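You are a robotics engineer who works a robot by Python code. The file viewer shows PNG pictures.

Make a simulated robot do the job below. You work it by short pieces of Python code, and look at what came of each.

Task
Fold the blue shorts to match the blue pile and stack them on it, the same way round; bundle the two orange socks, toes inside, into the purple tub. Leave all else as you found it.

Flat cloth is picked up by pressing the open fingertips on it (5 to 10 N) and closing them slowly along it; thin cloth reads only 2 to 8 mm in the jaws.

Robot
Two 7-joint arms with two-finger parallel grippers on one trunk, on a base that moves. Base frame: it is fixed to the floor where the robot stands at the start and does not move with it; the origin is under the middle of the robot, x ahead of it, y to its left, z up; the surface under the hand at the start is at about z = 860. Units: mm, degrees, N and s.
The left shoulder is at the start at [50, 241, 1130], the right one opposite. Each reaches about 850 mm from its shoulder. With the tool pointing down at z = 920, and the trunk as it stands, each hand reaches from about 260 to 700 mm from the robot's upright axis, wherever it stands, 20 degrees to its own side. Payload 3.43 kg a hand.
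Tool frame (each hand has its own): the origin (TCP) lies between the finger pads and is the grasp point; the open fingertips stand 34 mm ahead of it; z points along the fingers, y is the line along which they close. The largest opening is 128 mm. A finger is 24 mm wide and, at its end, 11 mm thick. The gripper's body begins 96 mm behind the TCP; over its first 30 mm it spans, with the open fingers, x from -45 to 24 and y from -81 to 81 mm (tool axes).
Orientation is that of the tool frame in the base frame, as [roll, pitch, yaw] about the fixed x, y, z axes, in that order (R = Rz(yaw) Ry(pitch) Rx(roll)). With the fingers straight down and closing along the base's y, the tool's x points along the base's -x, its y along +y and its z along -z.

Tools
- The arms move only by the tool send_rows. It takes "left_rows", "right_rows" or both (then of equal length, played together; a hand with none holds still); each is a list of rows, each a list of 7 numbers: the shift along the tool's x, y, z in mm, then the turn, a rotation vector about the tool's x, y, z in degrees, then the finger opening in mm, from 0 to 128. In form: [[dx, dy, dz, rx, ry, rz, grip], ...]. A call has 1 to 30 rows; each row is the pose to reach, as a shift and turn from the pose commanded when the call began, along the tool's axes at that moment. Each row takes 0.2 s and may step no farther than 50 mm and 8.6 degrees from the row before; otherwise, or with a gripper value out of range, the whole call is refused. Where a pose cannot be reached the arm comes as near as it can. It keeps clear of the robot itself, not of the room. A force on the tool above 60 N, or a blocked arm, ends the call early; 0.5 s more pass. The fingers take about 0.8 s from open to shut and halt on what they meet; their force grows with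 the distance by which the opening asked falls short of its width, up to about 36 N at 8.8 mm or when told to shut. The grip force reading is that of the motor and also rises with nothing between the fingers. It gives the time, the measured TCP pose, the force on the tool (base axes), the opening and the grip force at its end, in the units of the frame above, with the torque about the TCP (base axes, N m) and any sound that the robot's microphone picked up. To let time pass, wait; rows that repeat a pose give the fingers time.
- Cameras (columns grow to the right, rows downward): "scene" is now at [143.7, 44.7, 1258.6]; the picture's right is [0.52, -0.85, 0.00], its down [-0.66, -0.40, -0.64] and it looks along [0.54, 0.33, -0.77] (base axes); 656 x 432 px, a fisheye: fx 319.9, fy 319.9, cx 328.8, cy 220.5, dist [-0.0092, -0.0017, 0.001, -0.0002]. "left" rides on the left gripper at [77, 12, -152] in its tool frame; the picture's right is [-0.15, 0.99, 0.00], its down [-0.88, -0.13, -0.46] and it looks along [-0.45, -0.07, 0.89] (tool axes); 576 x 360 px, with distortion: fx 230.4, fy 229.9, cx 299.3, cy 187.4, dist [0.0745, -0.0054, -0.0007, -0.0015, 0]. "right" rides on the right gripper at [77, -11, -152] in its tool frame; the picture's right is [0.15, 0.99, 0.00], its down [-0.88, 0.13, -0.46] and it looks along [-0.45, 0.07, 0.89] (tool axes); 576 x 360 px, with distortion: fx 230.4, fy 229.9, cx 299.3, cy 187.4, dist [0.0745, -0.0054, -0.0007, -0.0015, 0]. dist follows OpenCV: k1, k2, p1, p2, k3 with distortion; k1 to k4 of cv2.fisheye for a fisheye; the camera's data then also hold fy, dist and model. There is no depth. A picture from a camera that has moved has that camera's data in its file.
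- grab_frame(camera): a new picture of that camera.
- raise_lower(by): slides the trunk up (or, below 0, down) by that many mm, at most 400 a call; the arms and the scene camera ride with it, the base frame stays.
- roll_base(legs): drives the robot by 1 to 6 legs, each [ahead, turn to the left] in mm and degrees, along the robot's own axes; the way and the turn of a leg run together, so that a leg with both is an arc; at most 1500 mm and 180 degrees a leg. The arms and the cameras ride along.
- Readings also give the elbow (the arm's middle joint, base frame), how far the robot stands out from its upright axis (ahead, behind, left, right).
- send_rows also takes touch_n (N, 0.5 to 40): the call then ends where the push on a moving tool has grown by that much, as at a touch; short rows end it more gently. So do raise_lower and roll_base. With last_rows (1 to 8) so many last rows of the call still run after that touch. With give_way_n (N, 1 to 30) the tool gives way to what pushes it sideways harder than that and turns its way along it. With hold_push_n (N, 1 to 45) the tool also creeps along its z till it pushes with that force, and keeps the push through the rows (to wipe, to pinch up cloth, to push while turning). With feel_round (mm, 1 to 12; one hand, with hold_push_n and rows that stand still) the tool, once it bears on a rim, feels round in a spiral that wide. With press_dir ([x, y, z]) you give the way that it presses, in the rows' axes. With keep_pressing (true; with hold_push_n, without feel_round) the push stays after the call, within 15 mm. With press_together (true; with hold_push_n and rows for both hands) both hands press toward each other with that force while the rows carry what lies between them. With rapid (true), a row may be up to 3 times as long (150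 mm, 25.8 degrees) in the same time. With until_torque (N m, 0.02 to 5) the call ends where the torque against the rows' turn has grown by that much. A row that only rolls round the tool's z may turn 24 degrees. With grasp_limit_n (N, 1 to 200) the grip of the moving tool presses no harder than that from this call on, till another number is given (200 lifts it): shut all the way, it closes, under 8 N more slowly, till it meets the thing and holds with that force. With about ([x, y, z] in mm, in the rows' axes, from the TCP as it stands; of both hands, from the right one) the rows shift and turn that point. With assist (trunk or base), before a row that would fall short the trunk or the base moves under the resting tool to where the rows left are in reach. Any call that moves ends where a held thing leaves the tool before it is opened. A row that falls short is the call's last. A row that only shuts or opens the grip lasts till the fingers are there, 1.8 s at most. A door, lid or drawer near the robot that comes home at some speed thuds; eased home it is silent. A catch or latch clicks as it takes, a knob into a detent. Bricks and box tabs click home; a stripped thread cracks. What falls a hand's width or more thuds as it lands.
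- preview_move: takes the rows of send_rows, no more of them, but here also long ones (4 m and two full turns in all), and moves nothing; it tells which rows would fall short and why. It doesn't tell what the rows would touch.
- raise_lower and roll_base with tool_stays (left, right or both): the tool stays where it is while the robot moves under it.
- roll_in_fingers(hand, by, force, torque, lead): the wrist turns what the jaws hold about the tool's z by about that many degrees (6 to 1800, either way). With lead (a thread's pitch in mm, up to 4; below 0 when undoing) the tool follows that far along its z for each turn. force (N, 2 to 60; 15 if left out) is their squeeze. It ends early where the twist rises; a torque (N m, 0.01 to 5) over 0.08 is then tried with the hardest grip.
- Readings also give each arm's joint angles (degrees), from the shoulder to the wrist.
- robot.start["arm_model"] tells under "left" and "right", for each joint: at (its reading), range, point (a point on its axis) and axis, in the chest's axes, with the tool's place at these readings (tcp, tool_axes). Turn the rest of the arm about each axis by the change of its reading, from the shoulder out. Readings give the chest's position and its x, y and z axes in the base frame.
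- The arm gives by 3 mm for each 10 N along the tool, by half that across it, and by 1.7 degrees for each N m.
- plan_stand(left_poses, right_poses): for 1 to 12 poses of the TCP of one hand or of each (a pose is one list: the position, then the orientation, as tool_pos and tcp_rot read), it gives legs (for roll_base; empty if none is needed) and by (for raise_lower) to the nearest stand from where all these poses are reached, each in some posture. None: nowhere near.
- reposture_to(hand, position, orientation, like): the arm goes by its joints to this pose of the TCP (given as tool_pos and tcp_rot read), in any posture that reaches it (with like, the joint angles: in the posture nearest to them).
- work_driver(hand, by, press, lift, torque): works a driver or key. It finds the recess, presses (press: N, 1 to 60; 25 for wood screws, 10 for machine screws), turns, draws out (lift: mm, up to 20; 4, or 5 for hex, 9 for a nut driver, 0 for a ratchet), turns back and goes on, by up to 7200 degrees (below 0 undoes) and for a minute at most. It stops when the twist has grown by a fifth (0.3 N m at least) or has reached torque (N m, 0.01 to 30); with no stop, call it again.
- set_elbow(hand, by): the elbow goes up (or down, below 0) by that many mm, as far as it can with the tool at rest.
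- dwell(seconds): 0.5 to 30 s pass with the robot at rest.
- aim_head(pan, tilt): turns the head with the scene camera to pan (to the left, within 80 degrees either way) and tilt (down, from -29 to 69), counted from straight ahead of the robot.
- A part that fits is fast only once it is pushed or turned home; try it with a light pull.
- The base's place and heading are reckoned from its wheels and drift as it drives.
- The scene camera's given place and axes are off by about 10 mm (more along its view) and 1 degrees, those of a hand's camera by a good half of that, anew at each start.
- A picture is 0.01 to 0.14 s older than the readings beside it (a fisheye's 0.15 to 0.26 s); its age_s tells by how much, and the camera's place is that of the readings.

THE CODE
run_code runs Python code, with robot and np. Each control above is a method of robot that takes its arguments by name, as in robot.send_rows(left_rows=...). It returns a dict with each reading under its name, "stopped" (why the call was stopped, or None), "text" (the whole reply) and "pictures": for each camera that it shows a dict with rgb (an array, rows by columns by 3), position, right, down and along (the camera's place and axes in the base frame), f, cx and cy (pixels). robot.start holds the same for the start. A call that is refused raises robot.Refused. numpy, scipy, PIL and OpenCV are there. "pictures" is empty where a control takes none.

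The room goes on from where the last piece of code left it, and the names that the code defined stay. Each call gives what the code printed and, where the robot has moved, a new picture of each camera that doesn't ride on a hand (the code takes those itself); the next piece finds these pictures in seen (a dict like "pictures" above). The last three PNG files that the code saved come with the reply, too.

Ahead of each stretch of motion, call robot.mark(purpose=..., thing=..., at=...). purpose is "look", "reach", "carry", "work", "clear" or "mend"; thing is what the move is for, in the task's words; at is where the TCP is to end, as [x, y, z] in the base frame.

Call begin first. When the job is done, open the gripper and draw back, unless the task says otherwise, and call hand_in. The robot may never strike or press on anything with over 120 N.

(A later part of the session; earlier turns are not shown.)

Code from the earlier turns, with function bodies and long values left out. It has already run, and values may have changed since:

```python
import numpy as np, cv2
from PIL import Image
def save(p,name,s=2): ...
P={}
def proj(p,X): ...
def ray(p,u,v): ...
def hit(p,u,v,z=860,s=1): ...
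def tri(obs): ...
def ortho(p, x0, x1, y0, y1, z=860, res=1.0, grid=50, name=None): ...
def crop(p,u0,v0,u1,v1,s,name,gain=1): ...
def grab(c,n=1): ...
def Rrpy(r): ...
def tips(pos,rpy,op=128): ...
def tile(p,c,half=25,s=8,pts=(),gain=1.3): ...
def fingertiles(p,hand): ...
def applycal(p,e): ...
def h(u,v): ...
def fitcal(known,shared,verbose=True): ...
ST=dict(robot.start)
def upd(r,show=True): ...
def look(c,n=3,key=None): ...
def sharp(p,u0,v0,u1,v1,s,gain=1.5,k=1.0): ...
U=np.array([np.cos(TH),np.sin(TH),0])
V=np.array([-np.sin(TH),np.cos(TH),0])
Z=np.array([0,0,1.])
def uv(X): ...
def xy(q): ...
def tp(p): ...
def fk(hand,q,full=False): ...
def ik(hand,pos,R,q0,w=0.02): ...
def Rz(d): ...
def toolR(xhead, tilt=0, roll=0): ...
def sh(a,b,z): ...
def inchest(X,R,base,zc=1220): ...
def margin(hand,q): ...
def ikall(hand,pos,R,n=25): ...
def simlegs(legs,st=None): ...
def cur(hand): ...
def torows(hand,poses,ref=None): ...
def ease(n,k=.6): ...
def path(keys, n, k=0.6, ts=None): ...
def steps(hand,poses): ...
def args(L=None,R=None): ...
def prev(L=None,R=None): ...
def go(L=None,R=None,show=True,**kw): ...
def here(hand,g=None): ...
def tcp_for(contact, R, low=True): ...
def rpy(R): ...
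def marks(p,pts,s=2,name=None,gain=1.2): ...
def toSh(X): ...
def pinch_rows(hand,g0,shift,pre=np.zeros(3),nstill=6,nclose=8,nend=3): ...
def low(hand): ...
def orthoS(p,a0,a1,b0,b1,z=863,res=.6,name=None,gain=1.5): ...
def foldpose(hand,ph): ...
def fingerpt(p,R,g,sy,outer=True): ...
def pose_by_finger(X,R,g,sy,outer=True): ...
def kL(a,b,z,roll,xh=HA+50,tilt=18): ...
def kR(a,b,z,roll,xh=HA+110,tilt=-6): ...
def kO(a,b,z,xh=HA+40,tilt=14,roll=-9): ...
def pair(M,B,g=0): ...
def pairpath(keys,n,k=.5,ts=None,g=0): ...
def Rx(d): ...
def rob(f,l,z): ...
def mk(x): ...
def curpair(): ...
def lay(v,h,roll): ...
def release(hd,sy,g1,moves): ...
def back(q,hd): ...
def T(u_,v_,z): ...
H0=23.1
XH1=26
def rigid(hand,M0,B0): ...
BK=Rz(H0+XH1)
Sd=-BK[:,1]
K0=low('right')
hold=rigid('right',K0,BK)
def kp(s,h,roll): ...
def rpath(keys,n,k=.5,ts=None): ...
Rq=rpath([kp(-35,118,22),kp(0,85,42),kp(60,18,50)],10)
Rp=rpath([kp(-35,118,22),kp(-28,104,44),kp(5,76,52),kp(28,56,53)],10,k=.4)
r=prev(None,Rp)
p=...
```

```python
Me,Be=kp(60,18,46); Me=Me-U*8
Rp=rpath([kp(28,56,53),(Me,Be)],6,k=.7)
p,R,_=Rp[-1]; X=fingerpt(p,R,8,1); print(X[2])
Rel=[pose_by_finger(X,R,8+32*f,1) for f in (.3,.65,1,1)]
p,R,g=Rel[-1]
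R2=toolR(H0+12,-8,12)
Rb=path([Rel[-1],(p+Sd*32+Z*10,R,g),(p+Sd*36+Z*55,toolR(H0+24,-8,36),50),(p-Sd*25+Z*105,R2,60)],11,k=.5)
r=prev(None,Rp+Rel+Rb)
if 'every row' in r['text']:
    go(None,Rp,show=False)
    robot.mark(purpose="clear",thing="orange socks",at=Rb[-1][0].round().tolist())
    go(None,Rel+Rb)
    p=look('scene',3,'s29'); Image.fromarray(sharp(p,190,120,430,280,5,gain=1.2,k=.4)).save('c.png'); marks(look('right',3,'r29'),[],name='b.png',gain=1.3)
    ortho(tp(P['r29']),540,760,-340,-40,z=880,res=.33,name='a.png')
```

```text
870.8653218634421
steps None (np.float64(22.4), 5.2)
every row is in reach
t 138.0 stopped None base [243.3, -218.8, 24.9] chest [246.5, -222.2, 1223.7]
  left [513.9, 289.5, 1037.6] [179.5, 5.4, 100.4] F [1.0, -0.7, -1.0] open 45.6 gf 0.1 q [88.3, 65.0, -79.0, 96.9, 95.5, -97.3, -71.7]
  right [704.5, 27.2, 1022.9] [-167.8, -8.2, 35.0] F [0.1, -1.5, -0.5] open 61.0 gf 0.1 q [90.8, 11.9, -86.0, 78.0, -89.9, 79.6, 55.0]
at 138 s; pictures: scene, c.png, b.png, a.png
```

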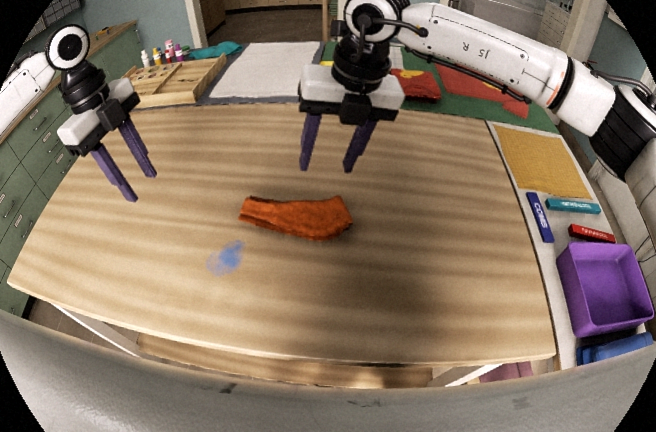

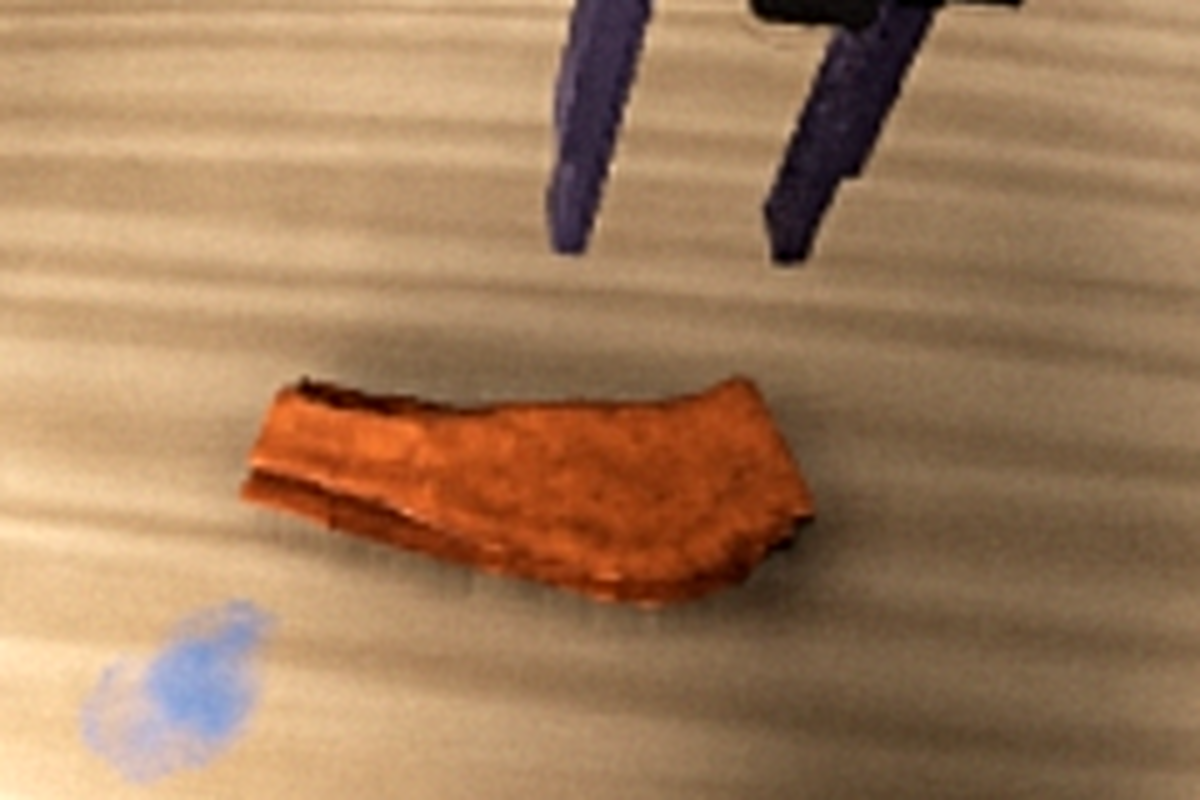

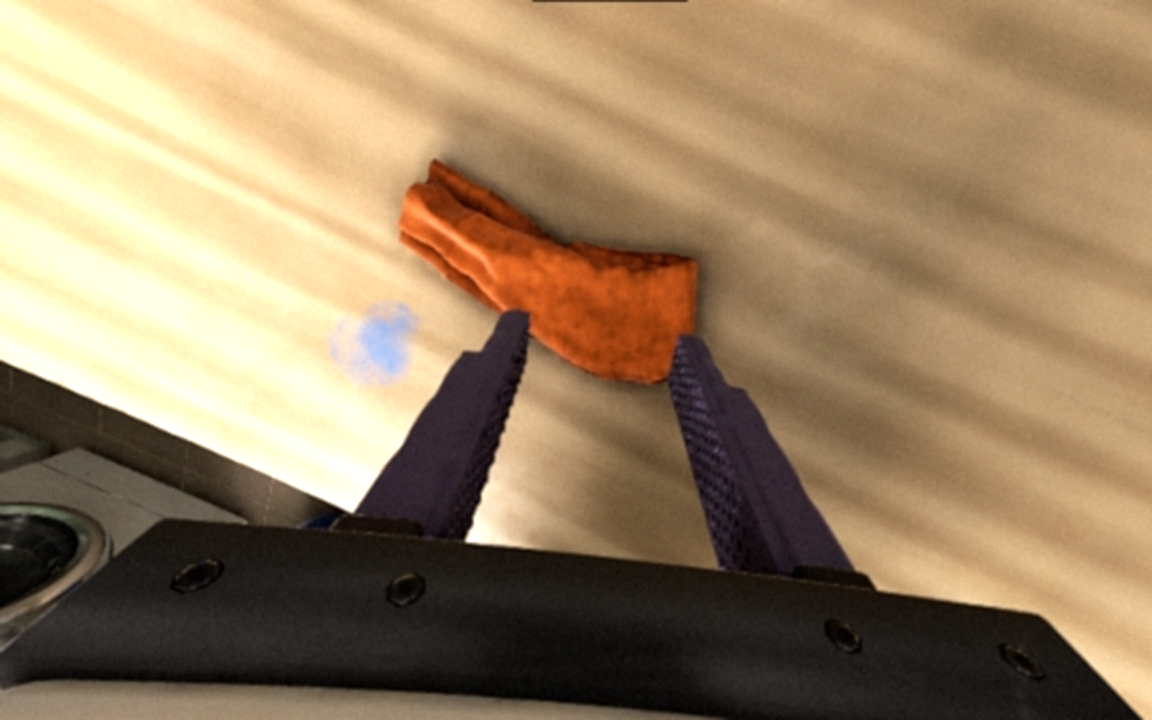

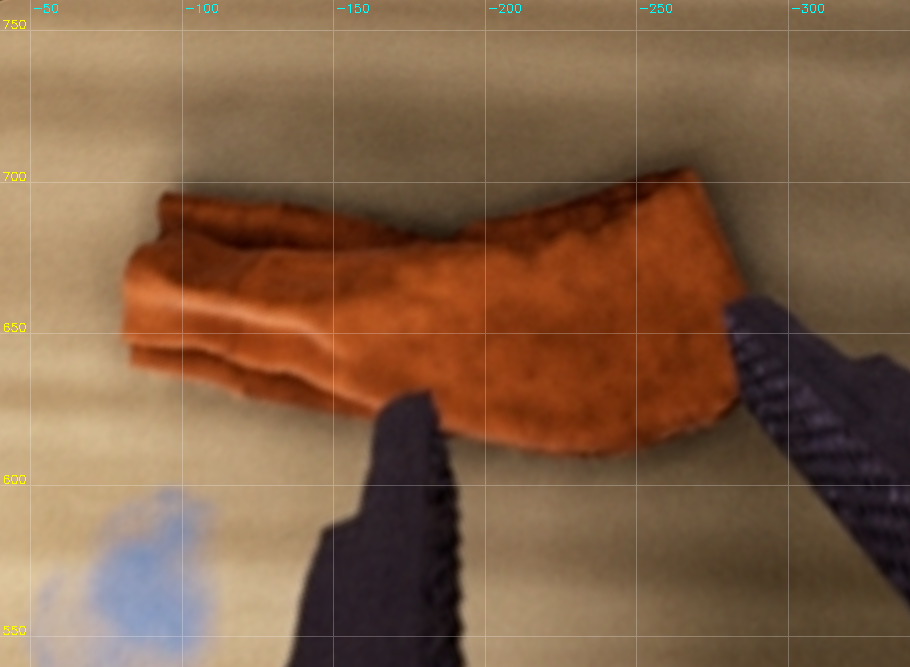

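```python
XH2=-1; G3=56
R2=toolR(H0+XH2,-8,-2); c2=T(641,-187,0)
Rp=path([here('right'),(tcp_for(c2+Z*935-V*6,R2),R2,G3),(tcp_for(c2+Z*898,R2),R2,G3)],8,ts=[0,.7,1],k=.6)
r=prev(None,Rp)
if 'every row' in r['text']:
    robot.mark(purpose="reach",thing="orange socks",at=Rp[-1][0].round().tolist())
    go(None,Rp)
    p=look('right',4,'r30'); Image.fromarray(sharp(p,170,80,410,230,5,gain=1.7,k=.5)).save('b.png'); ortho(tp(p),560,740,-320,-60,z=868,res=.25,name='a.png')
```

```text
steps None (np.float64(18.8), 4.8)
every row is in reach
t 140.0 stopped None base [243.2, -218.8, 24.9] chest [246.3, -222.0, 1223.7]
  left [513.6, 289.7, 1037.5] [179.5, 5.4, 100.4] F [0.3, -2.0, -0.1] open 45.6 gf 0.0 q [88.3, 65.1, -79.0, 96.9, 95.5, -97.3, -71.7]
  right [668.9, 83.9, 933.3] [177.8, -8.1, 22.2] F [-0.8, -1.5, 1.1] open 58.0 gf 0.1 q [86.7, -12.1, -97.2, 55.5, -97.4, 82.3, 71.6]
at 140 s; pictures: scene, b.png, a.png
```

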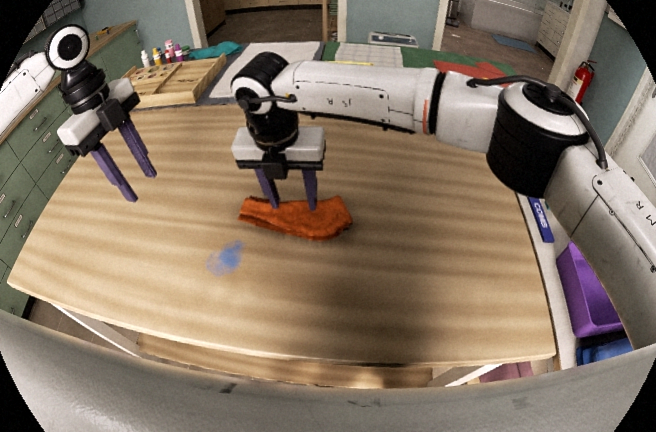

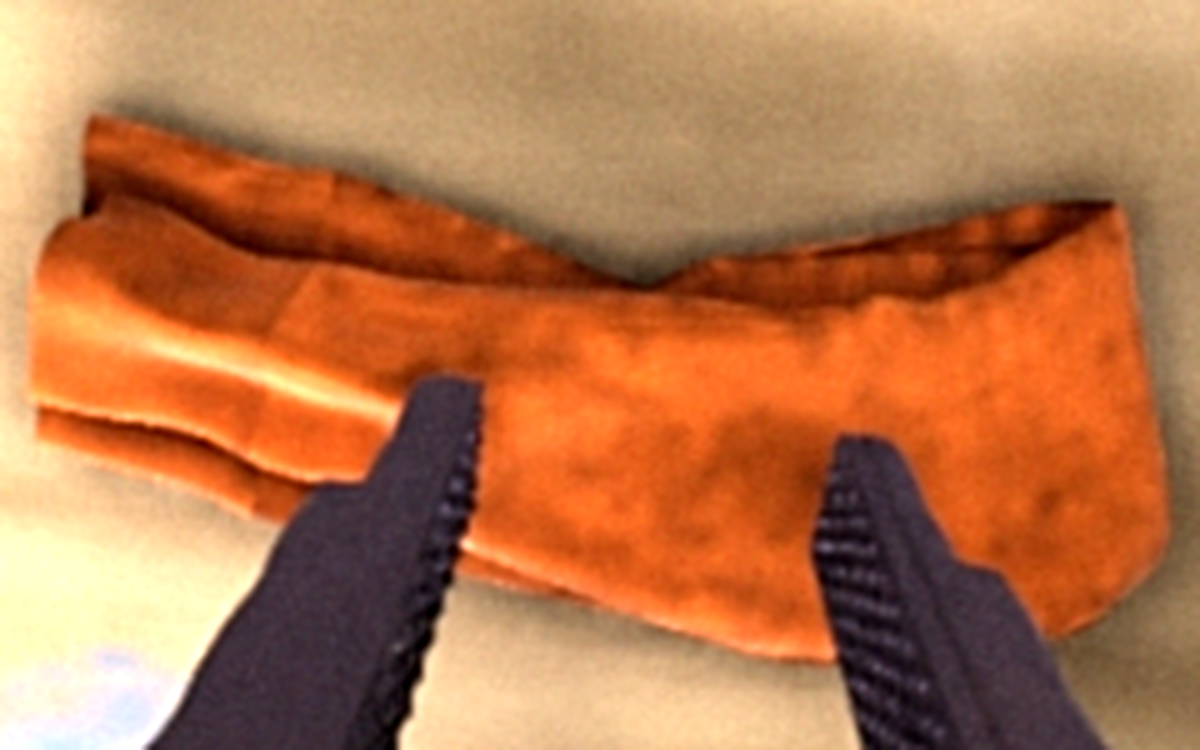

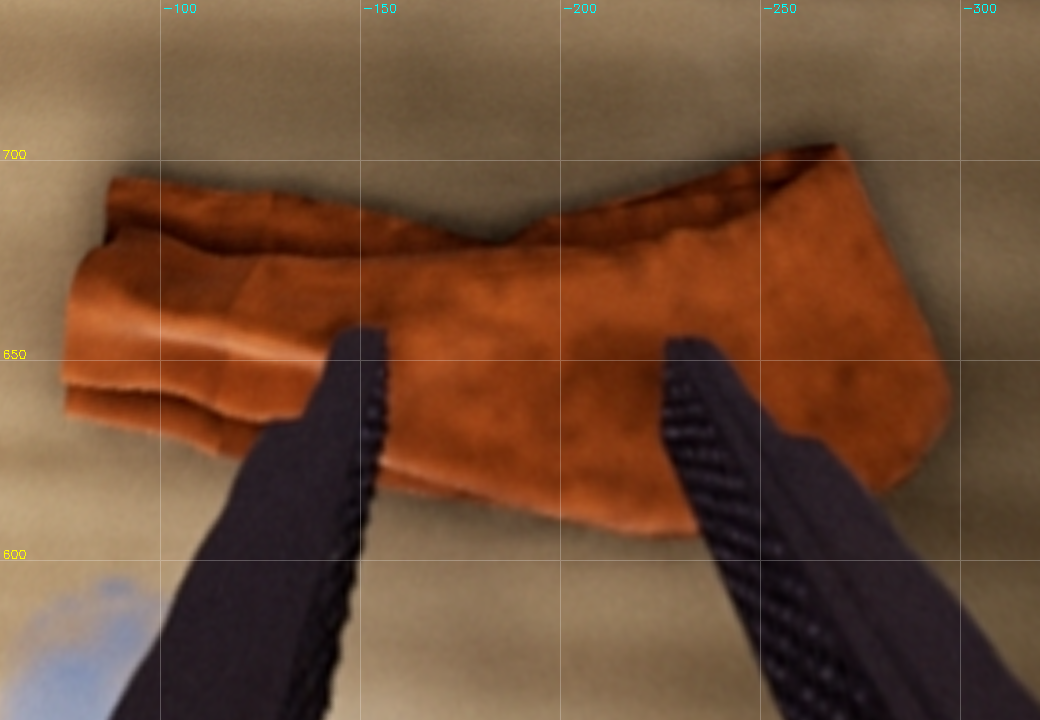

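```python
Rp=pinch_rows('right',58,np.zeros(3),pre=-Z*26-U*2-V*1,nstill=6,nclose=9,nend=4)
robot.mark(purpose="work",thing="orange socks",at=(Rp[-1][0]-Z*8).round().tolist())
go(None,Rp,hold_push_n=10)
print(uv(low('right')))
p=look('scene',3,'s31'); Image.fromarray(sharp(p,210,150,370,270,7,gain=1.3,k=.5)).save('c.png')
p=look('right',4,'r31'); Image.fromarray(sharp(p,180,90,420,250,5,gain=1.7,k=.5)).save('b.png')
```

```text
t 144.5 stopped None base [243.2, -218.8, 24.9] chest [245.9, -222.4, 1223.7]
  left [513.3, 289.4, 1037.8] [179.5, 5.4, 100.4] F [0.6, -2.4, -0.7] open 45.6 gf 0.1 q [88.3, 65.1, -79.0, 96.9, 95.5, -97.3, -71.7]
  right [668.5, 82.1, 902.3] [177.9, -8.6, 22.1] F [0.0, -2.2, 10.7] open 10.4 gf 35.1 q [83.7, -12.3, -99.3, 55.0, -99.4, 79.2, 72.3]
[ 640.30654833 -187.88731168  866.91043679]
at 145 s; pictures: scene, c.png, b.png
```

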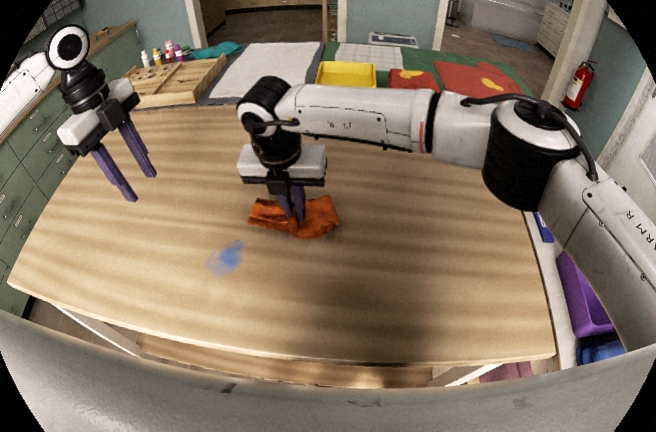

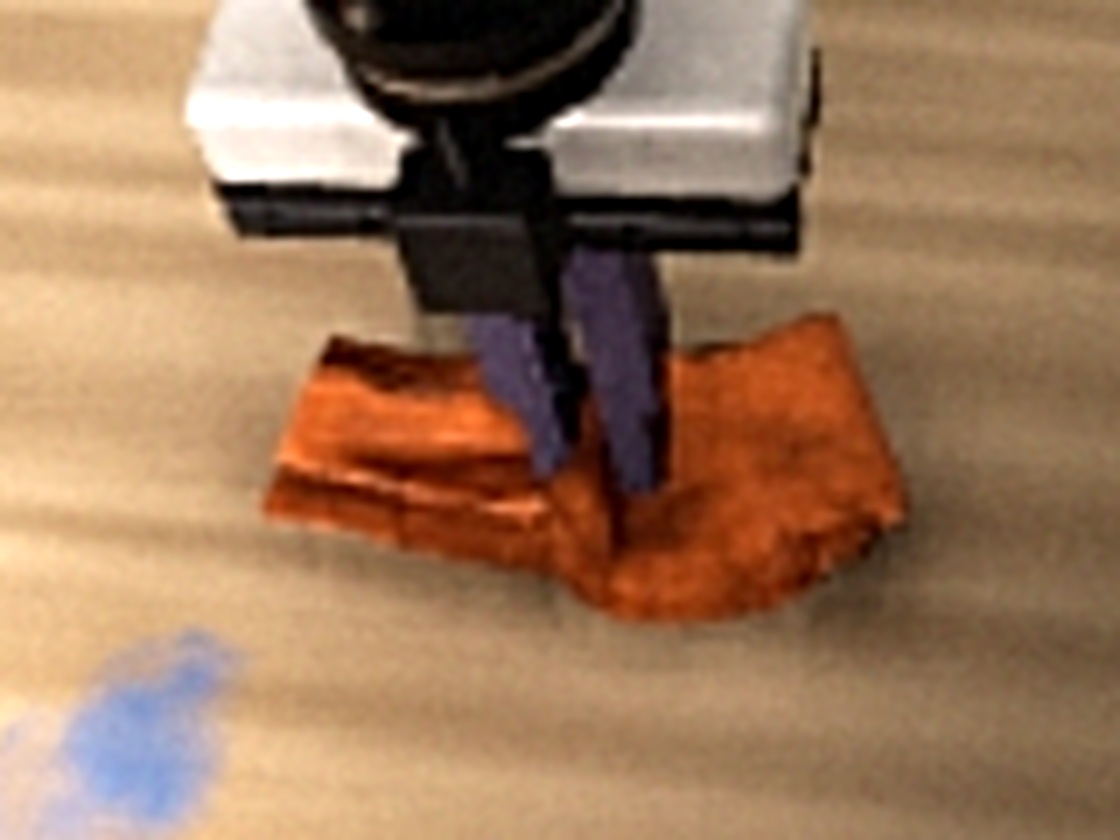

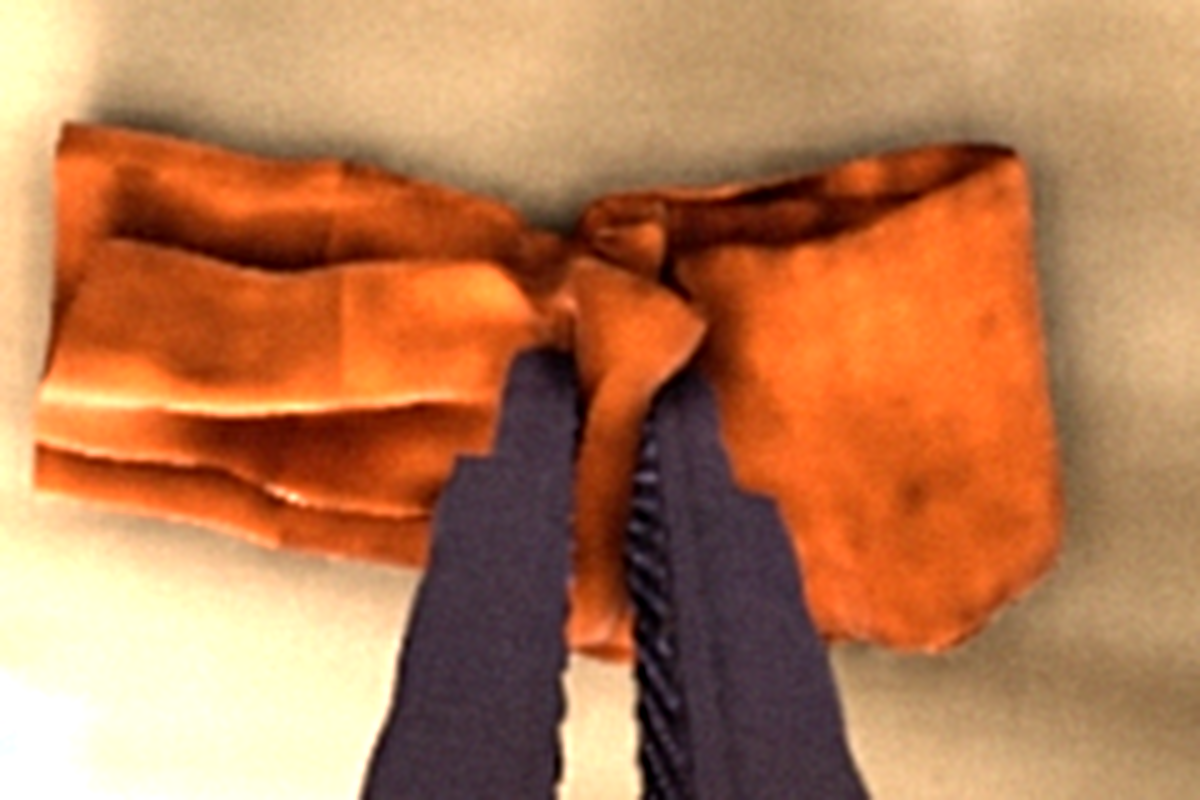

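```python
BK=Rz(H0+XH2); Sd=-BK[:,1]; K0=low('right'); hold=rigid('right',K0,BK)
Mu=K0+Z*115-V*25-U*20
Rp=rpath([(K0,BK),(K0+Z*60-V*6-U*5,BK),(Mu,BK)],8,k=.7)
r=prev(None,Rp)
if 'every row' in r['text']:
    robot.mark(purpose="work",thing="orange socks",at=Rp[-1][0].round().tolist())
    go(None,Rp)
    p=look('scene',3,'s32'); Image.fromarray(sharp(p,220,130,380,250,7,gain=1.3,k=.5)).save('c.png')
    p=look('right',4,'r32'); Image.fromarray(sharp(p,220,90,380,250,6,gain=1.7,k=.5)).save('b.png')
```

```text
steps None (np.float64(20.3), 0.0)
every row is in reach
t 146.6 stopped None base [243.2, -218.8, 24.9] chest [246.4, -221.9, 1223.7]
  left [513.6, 289.8, 1037.5] [179.5, 5.4, 100.5] F [1.1, -1.4, -0.7] open 45.6 gf 0.1 q [88.3, 65.1, -79.0, 96.9, 95.5, -97.3, -71.7]
  right [660.9, 51.5, 1013.3] [178.0, -7.9, 22.1] F [0.0, -0.5, 0.2] open 10.1 gf 33.7 q [94.8, -4.3, -92.1, 69.7, -92.8, 89.5, 76.8]
at 147 s; pictures: scene, c.png, b.png
```

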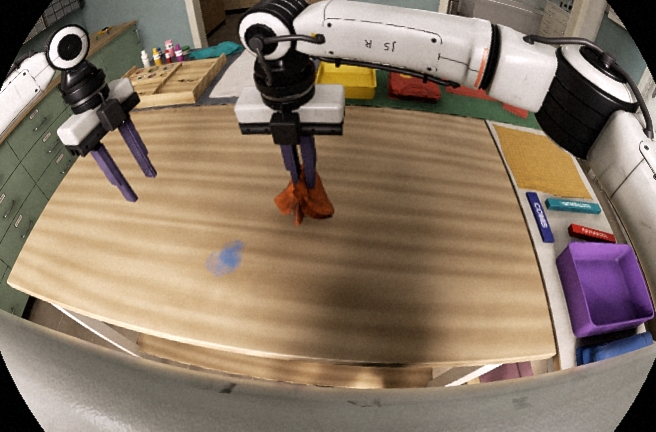

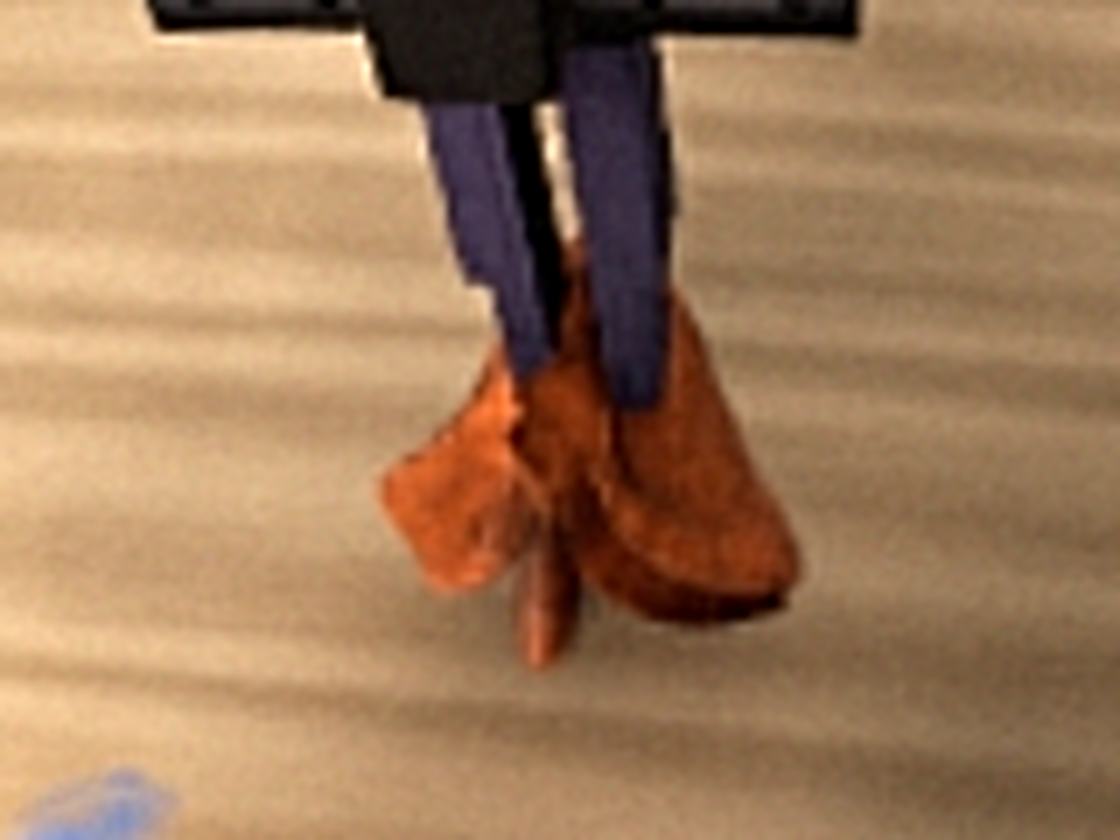

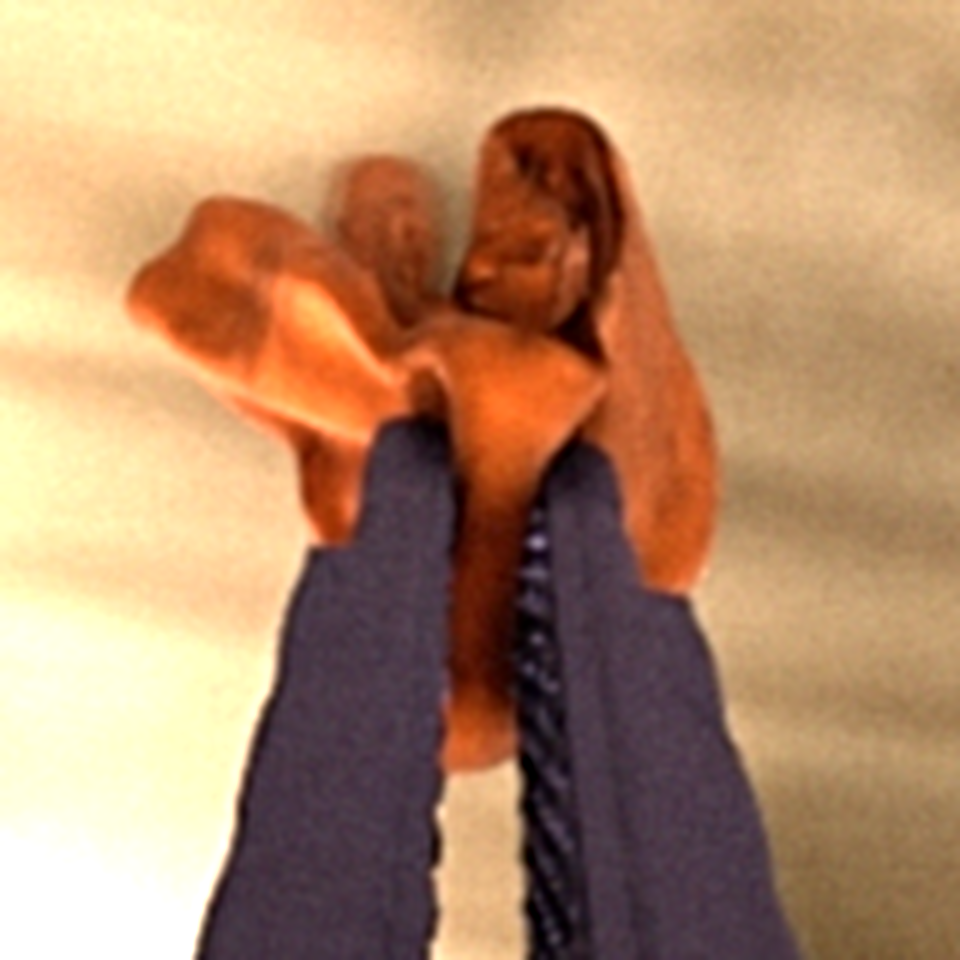

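```python
s_=P['s20']
print([uv(hit(s_,u_,v_,927,2)).round() for u_,v_ in [(1142,484),(1254,488),(1310,628),(1188,657)]], uv(hit(s_,1113,706,861,2)).round())
def tb(u_,v_,z,roll,yaw=0): return T(u_,v_,z), Rz(H0+yaw)@Rx(-roll)
Mc=low('right')
def tubplan(yaw=0,uc=492):
    A=rpath([(Mc,BK),tb(560,-520,1040,12,yaw*.5),tb(uc,-860,1035,36,yaw),tb(uc,-965,1005,42,yaw)],22,k=.6)
    B=rpath([tb(uc,-965,1005,42,yaw),tb(uc,-962,965,43,yaw),tb(uc,-905,950,45,yaw),tb(uc,-865,922,45,yaw),tb(uc,-812,886,45,yaw)],8)
    return A,B
for yaw in (0,20):
    A,B=tubplan(yaw); print(steps('right',A),robot.preview_move(**args(None,A+B))['text'])
cb=(ST['chest position'][0],ST['chest position'][1],ST['robot x, y, heading'][2])
A,B=tubplan(0); q=np.array(ST['right_joint angles'])
for x in (A+B)[::3]+[B[-1]]:
    q,e=ik('right',*inchest(x[0],x[1],cb,1223),q); print(uv(x[0]).round(),q.round(),round(e,1),fk('right',q,True)[2][3].round())
```

```text
[array([ 582., -722.,  927.]), array([ 585., -914.,  927.]), array([ 413., -930.,  927.]), array([ 405., -716.,  927.])] [ 388. -672.  861.]
(np.float64(45.9), 3.3) every row is in reach
(np.float64(46.1), 3.5) every row is in reach
[ 625. -227. 1018.] [ 96.  -1. -92.  74. -93.  90.  78.] 0.0 [ 358. -214.   30.]
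[ 610. -299. 1040.] [ 99.  11. -92.  89. -91.  94.  80.] 0.0 [ 355. -278.   46.]
[ 589. -404. 1065.] [102.  27. -91. 105. -89.  99.  78.] 0.0 [ 328. -365.   61.]
[ 563. -531. 1074.] [105.  48. -93. 119. -90. 104.  70.] 0.0 [ 266. -457.   59.]
[ 531. -664. 1071.] [ 107.   68.  -97.  128. -100.  111.   55.] 0.0 [ 178. -522.   37.]
[ 506. -786. 1066.] [ 106.   87.  -99.  129. -117.  111.   34.] 0.0 [  85. -550.    7.]
[ 497. -881. 1054.] [ 103.   98. -100.  123. -131.  102.   19.] 0.0 [  30. -551.   -8.]
[ 499. -940. 1030.] [ 100.  100. -104.  116. -138.   92.   15.] 0.0 [  15. -550.  -11.]
[ 499. -910.  981.] [  95.   96. -111.  119. -143.   91.   28.] 0.0 [  36. -551.   -8.]
[ 499. -821.  934.] [  87.   82. -115.  125. -144.   99.   49.] 0.0 [ 109. -546.  -11.]
[ 499. -786.  910.] [  83.   75. -116.  125. -143.  101.   58.] 0.0 [ 147. -536.  -20.]
at 148 s; pictures: scene
```

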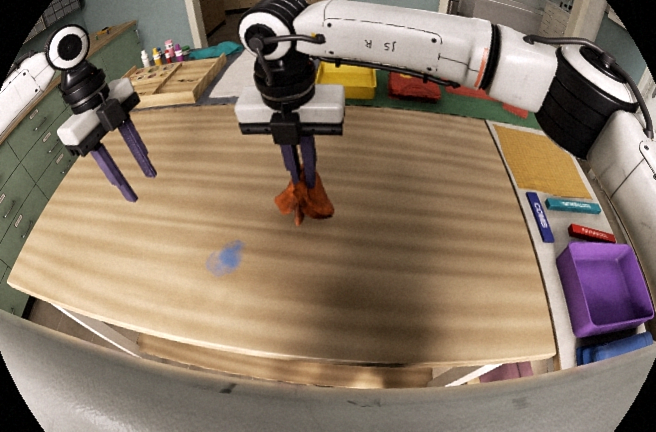

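```python
robot.mark(purpose="look",thing="purple tub",at=cur('right')[0].round().tolist())
upd(robot.aim_head(pan=-48,tilt=48),False); look('scene',3,'s33')
A=rpath([(Mc,BK),tb(560,-520,1035,12),tb(490,-850,1030,36),tb(490,-955,1012,42)],21,k=.6)
print(steps('right',A))
robot.mark(purpose="carry",thing="orange socks",at=tb(490,-790,910,0)[0].round().tolist())
go(None,A)
save(look('scene',2,'s34'),'c.png'); marks(look('right',3,'r34'),[],name='b.png',gain=1.3)
ortho(tp(P['s33']),350,650,-1000,-660,z=927,res=.5,name='a.png')
```

```text
(np.float64(46.9), 3.5)
t 154.1 stopped None base [243.2, -218.8, 24.9] chest [246.3, -221.9, 1219.1]
  left [513.6, 289.8, 1037.5] [179.5, 5.4, 100.5] F [1.1, -0.2, -0.8] open 45.6 gf 0.0 q [88.8, 65.0, -78.8, 96.8, 95.8, -97.9, -71.7]
  right [822.7, -660.8, 1036.0] [135.6, -6.4, 29.1] F [-2.4, -0.7, 0.8] open 9.5 gf 31.3 q [104.5, 100.2, -105.7, 117.7, -137.4, 94.9, 14.1]
at 154 s; pictures: scene, c.png, b.png, a.png
```

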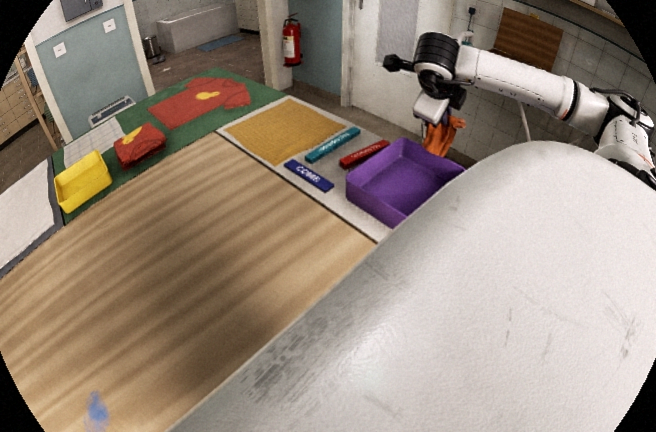

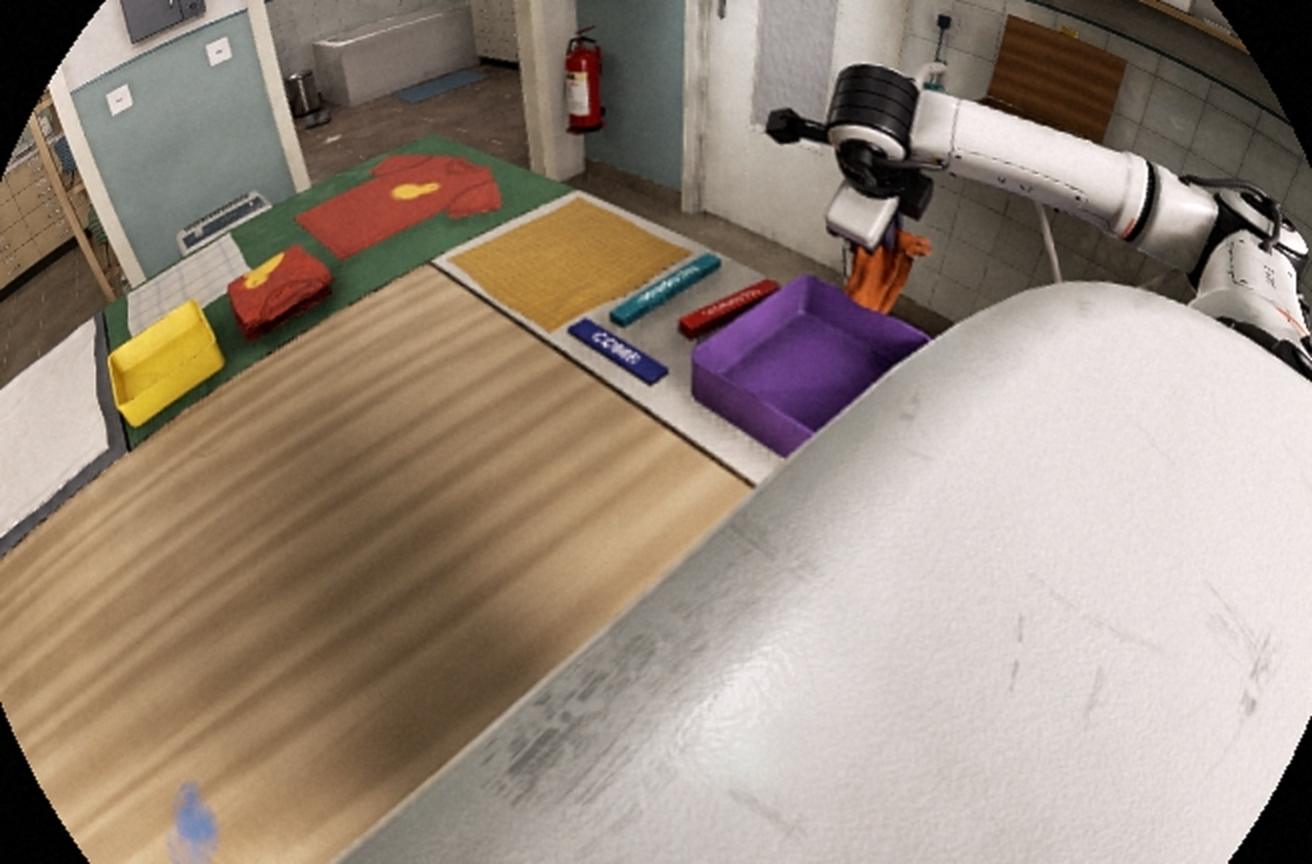

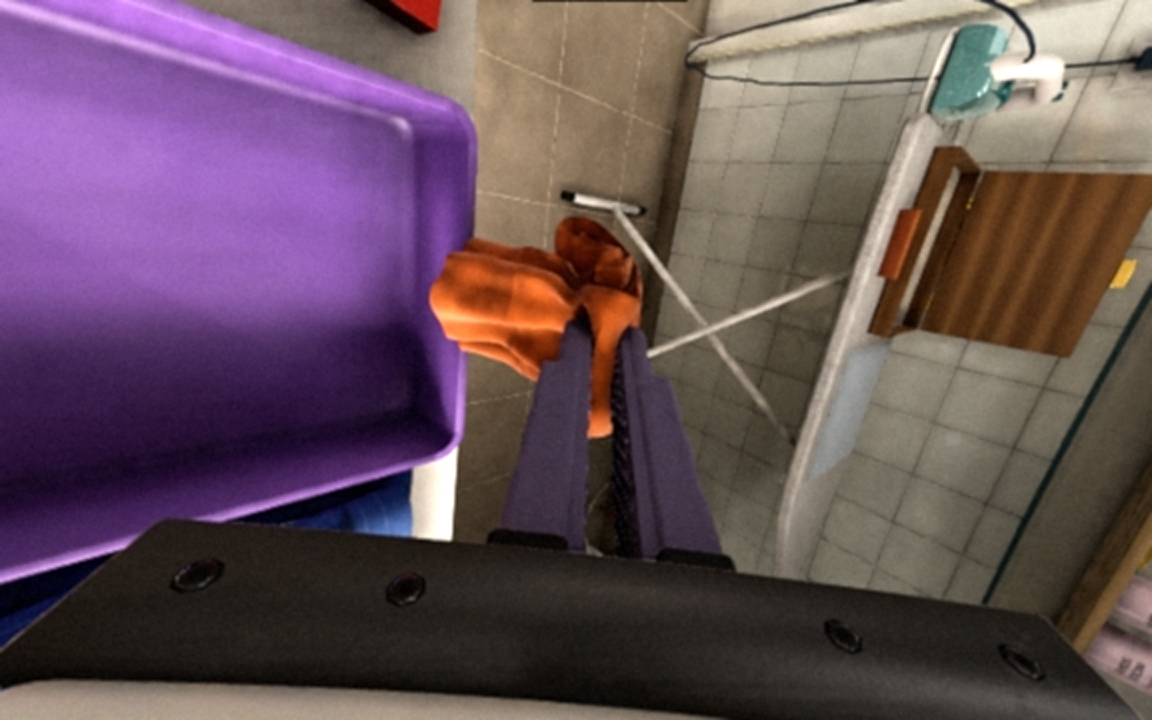

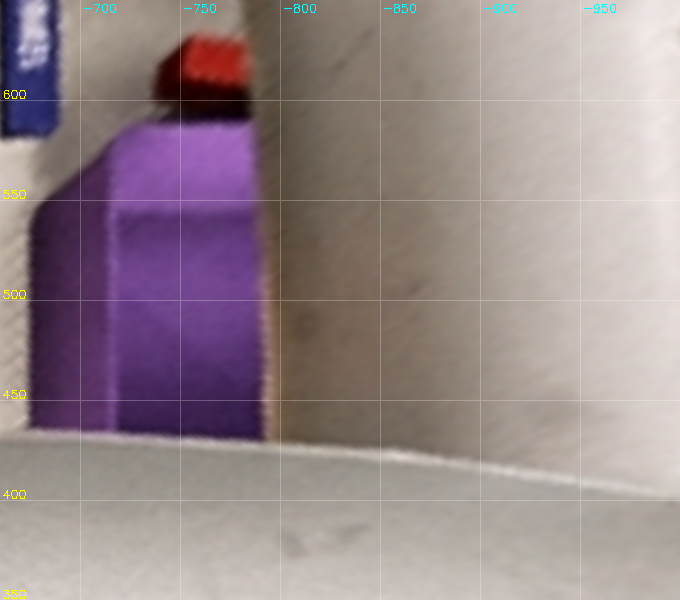

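```python
r_,s_=P['r34'],P['s34']
for n,o in dict(rimFar=[(r_,466,108,2),(s_,808,275,2)],floorFar=[(r_,408,122,2),(s_,803,313,2)],cuff=[(r_,431,297,2),(s_,850,296,2)],red=[(r_,437,30,2),(s_,779,286,2)]).items():
    X,e=tri(o); print(n,uv(X).round(1),e)
for z in (920,927): print(z,[uv(hit(r_,u_,v_,z,2)).round() for u_,v_ in [(474,200),(464,400),(200,12),(100,552)]],[uv(hit(s_,u_,v_,z,2)).round() for u_,v_ in [(692,356),(780,412),(860,300)]])
print(uv(low('right')))
```

```text
rimFar [ 591.4 -945.7  914.9] [0.1, 0.1]
floorFar [ 586.5 -942.9  859.8] [1.0, 1.0]
cuff [ 511.9 -912.8  942.3] [3.8, 3.8]
red [ 629.3 -949.1  877. ] [3.0, 3.0]
920 [array([ 553., -948.,  920.]), array([ 444., -949.,  920.]), array([ 592., -854.,  920.]), array([ 410., -809.,  920.])] [array([ 587., -724.,  920.]), array([ 475., -723.,  920.]), array([ 514., -941.,  920.])]
927 [array([ 553., -944.,  927.]), array([ 448., -944.,  927.]), array([ 591., -852.,  927.]), array([ 415., -809.,  927.])] [array([ 582., -718.,  927.]), array([ 471., -716.,  927.]), array([ 510., -932.,  927.])]
[ 490.80045024 -955.21550971 1010.52169186]
at 154 s; pictures: none, as the robot has not moved
```

```python
Mc=low('right')
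B=rpath([(Mc,Rz(H0)@Rx(-42)),tb(489,-996,990,43),tb(488,-994,955,44),tb(488,-935,945,44),tb(488,-885,920,44),tb(488,-850,900,44)],18,k=.4)
r=prev(None,B)
if 'every row' in r['text']:
    go(None,B)
    p=look('scene',3,'s35'); Image.fromarray(sharp(p,320,90,500,240,6,gain=1.5,k=.4)).save('c.png'); marks(look('right',3,'r35'),[],name='b.png',gain=1.3)
```

```text
steps None (np.float64(19.9), 0.4)
every row is in reach
t 158.3 stopped None base [243.2, -218.8, 24.9] chest [246.5, -221.9, 1222.7]
  left [513.6, 289.8, 1037.2] [179.6, 5.4, 100.4] F [1.4, -0.4, 0.9] open 45.6 gf 0.1 q [88.4, 65.0, -79.0, 96.9, 95.5, -97.5, -71.7]
  right [779.3, -564.1, 924.8] [133.8, -6.4, 29.1] F [-2.8, -2.2, 1.8] open 9.4 gf 31.3 q [90.8, 82.9, -120.0, 124.8, -144.2, 96.1, 50.0]
at 159 s; pictures: scene, c.png, b.png
```

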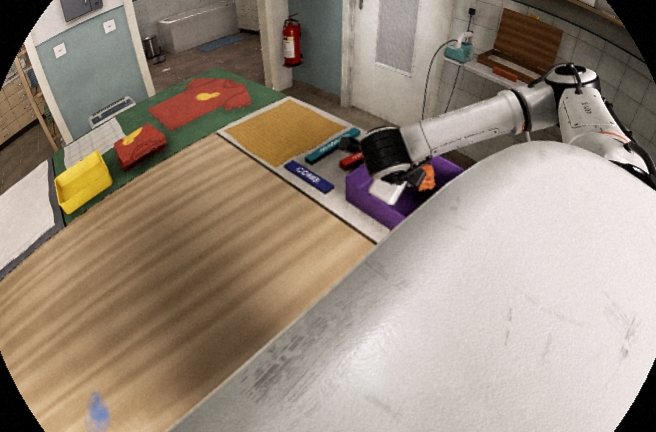

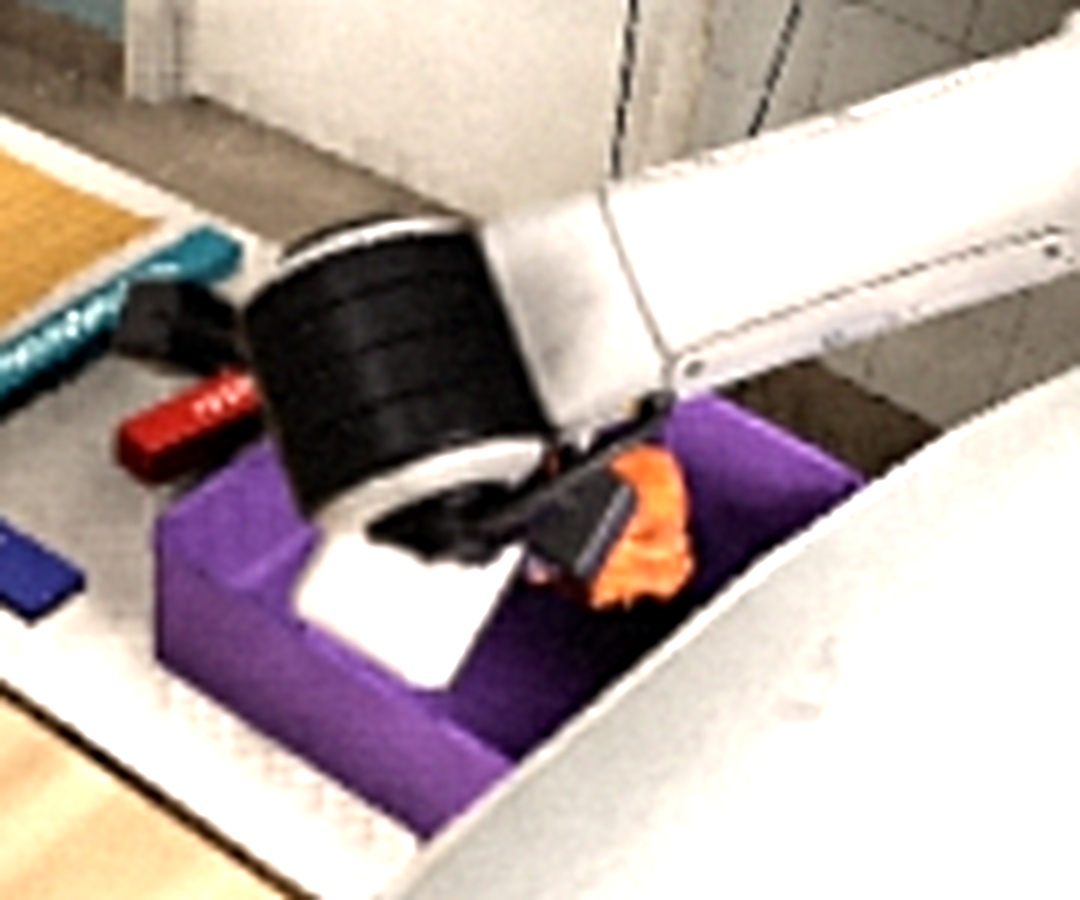

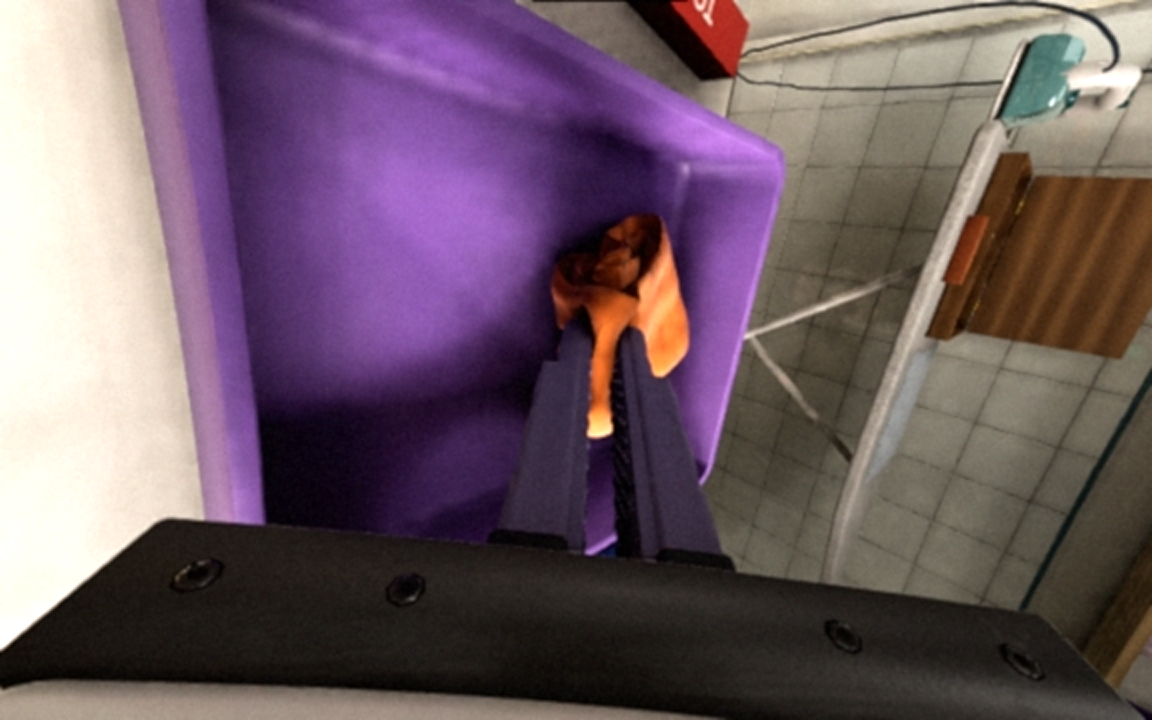

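```python
B=rpath([(low('right'),Rz(H0)@Rx(-44)),tb(488,-828,883,44)],3,k=.8)
p,R,_=B[-1]; X=fingerpt(p,R,9.4,-1); print(uv(X))
Rel=[pose_by_finger(X,R,9.4+32*f,-1) for f in (.3,.65,1,1)]
p,R,g=Rel[-1]
Rb=path([Rel[-1],(p+V*27+Z*12,R,g),(p+V*36+Z*60,toolR(H0,-8,-36),g),(p-V*15+Z*140,toolR(H0,-8,-14),60)],11,k=.6)
r=prev(None,B+Rel+Rb)
if 'every row' in r['text']:
    go(None,B,show=False); print(ST['right_force'])
    robot.mark(purpose="clear",thing="orange socks",at=Rb[-1][0].round().tolist())
    go(None,Rel+Rb)
    p=look('scene',3,'s36'); Image.fromarray(sharp(p,320,90,500,240,6,gain=1.5,k=.4)).save('c.png'); marks(look('right',4,'r36'),[],name='b.png',gain=1.3)
    ortho(tp(P['r36']),400,600,-960,-710,z=885,res=.25,name='a.png')
```

```text
[ 488.08602861 -817.10909788  871.69200061]
steps None (np.float64(19.8), 4.7)
every row is in reach
[-0.9, -2.3, 2.2]
t 162.9 stopped None base [243.2, -218.8, 24.9] chest [246.4, -222.1, 1220.7]
  left [513.6, 289.7, 1037.6] [179.5, 5.4, 100.5] F [1.1, 0.2, -1.0] open 45.6 gf 0.1 q [88.6, 65.0, -78.9, 96.8, 95.7, -97.7, -71.7]
  right [780.2, -567.8, 1059.4] [166.3, -7.9, 23.2] F [-0.7, -0.3, 0.1] open 60.1 gf 0.0 q [113.3, 98.2, -98.2, 115.5, -102.4, 101.6, 16.8]
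at 163 s; pictures: scene, c.png, b.png, a.png
```

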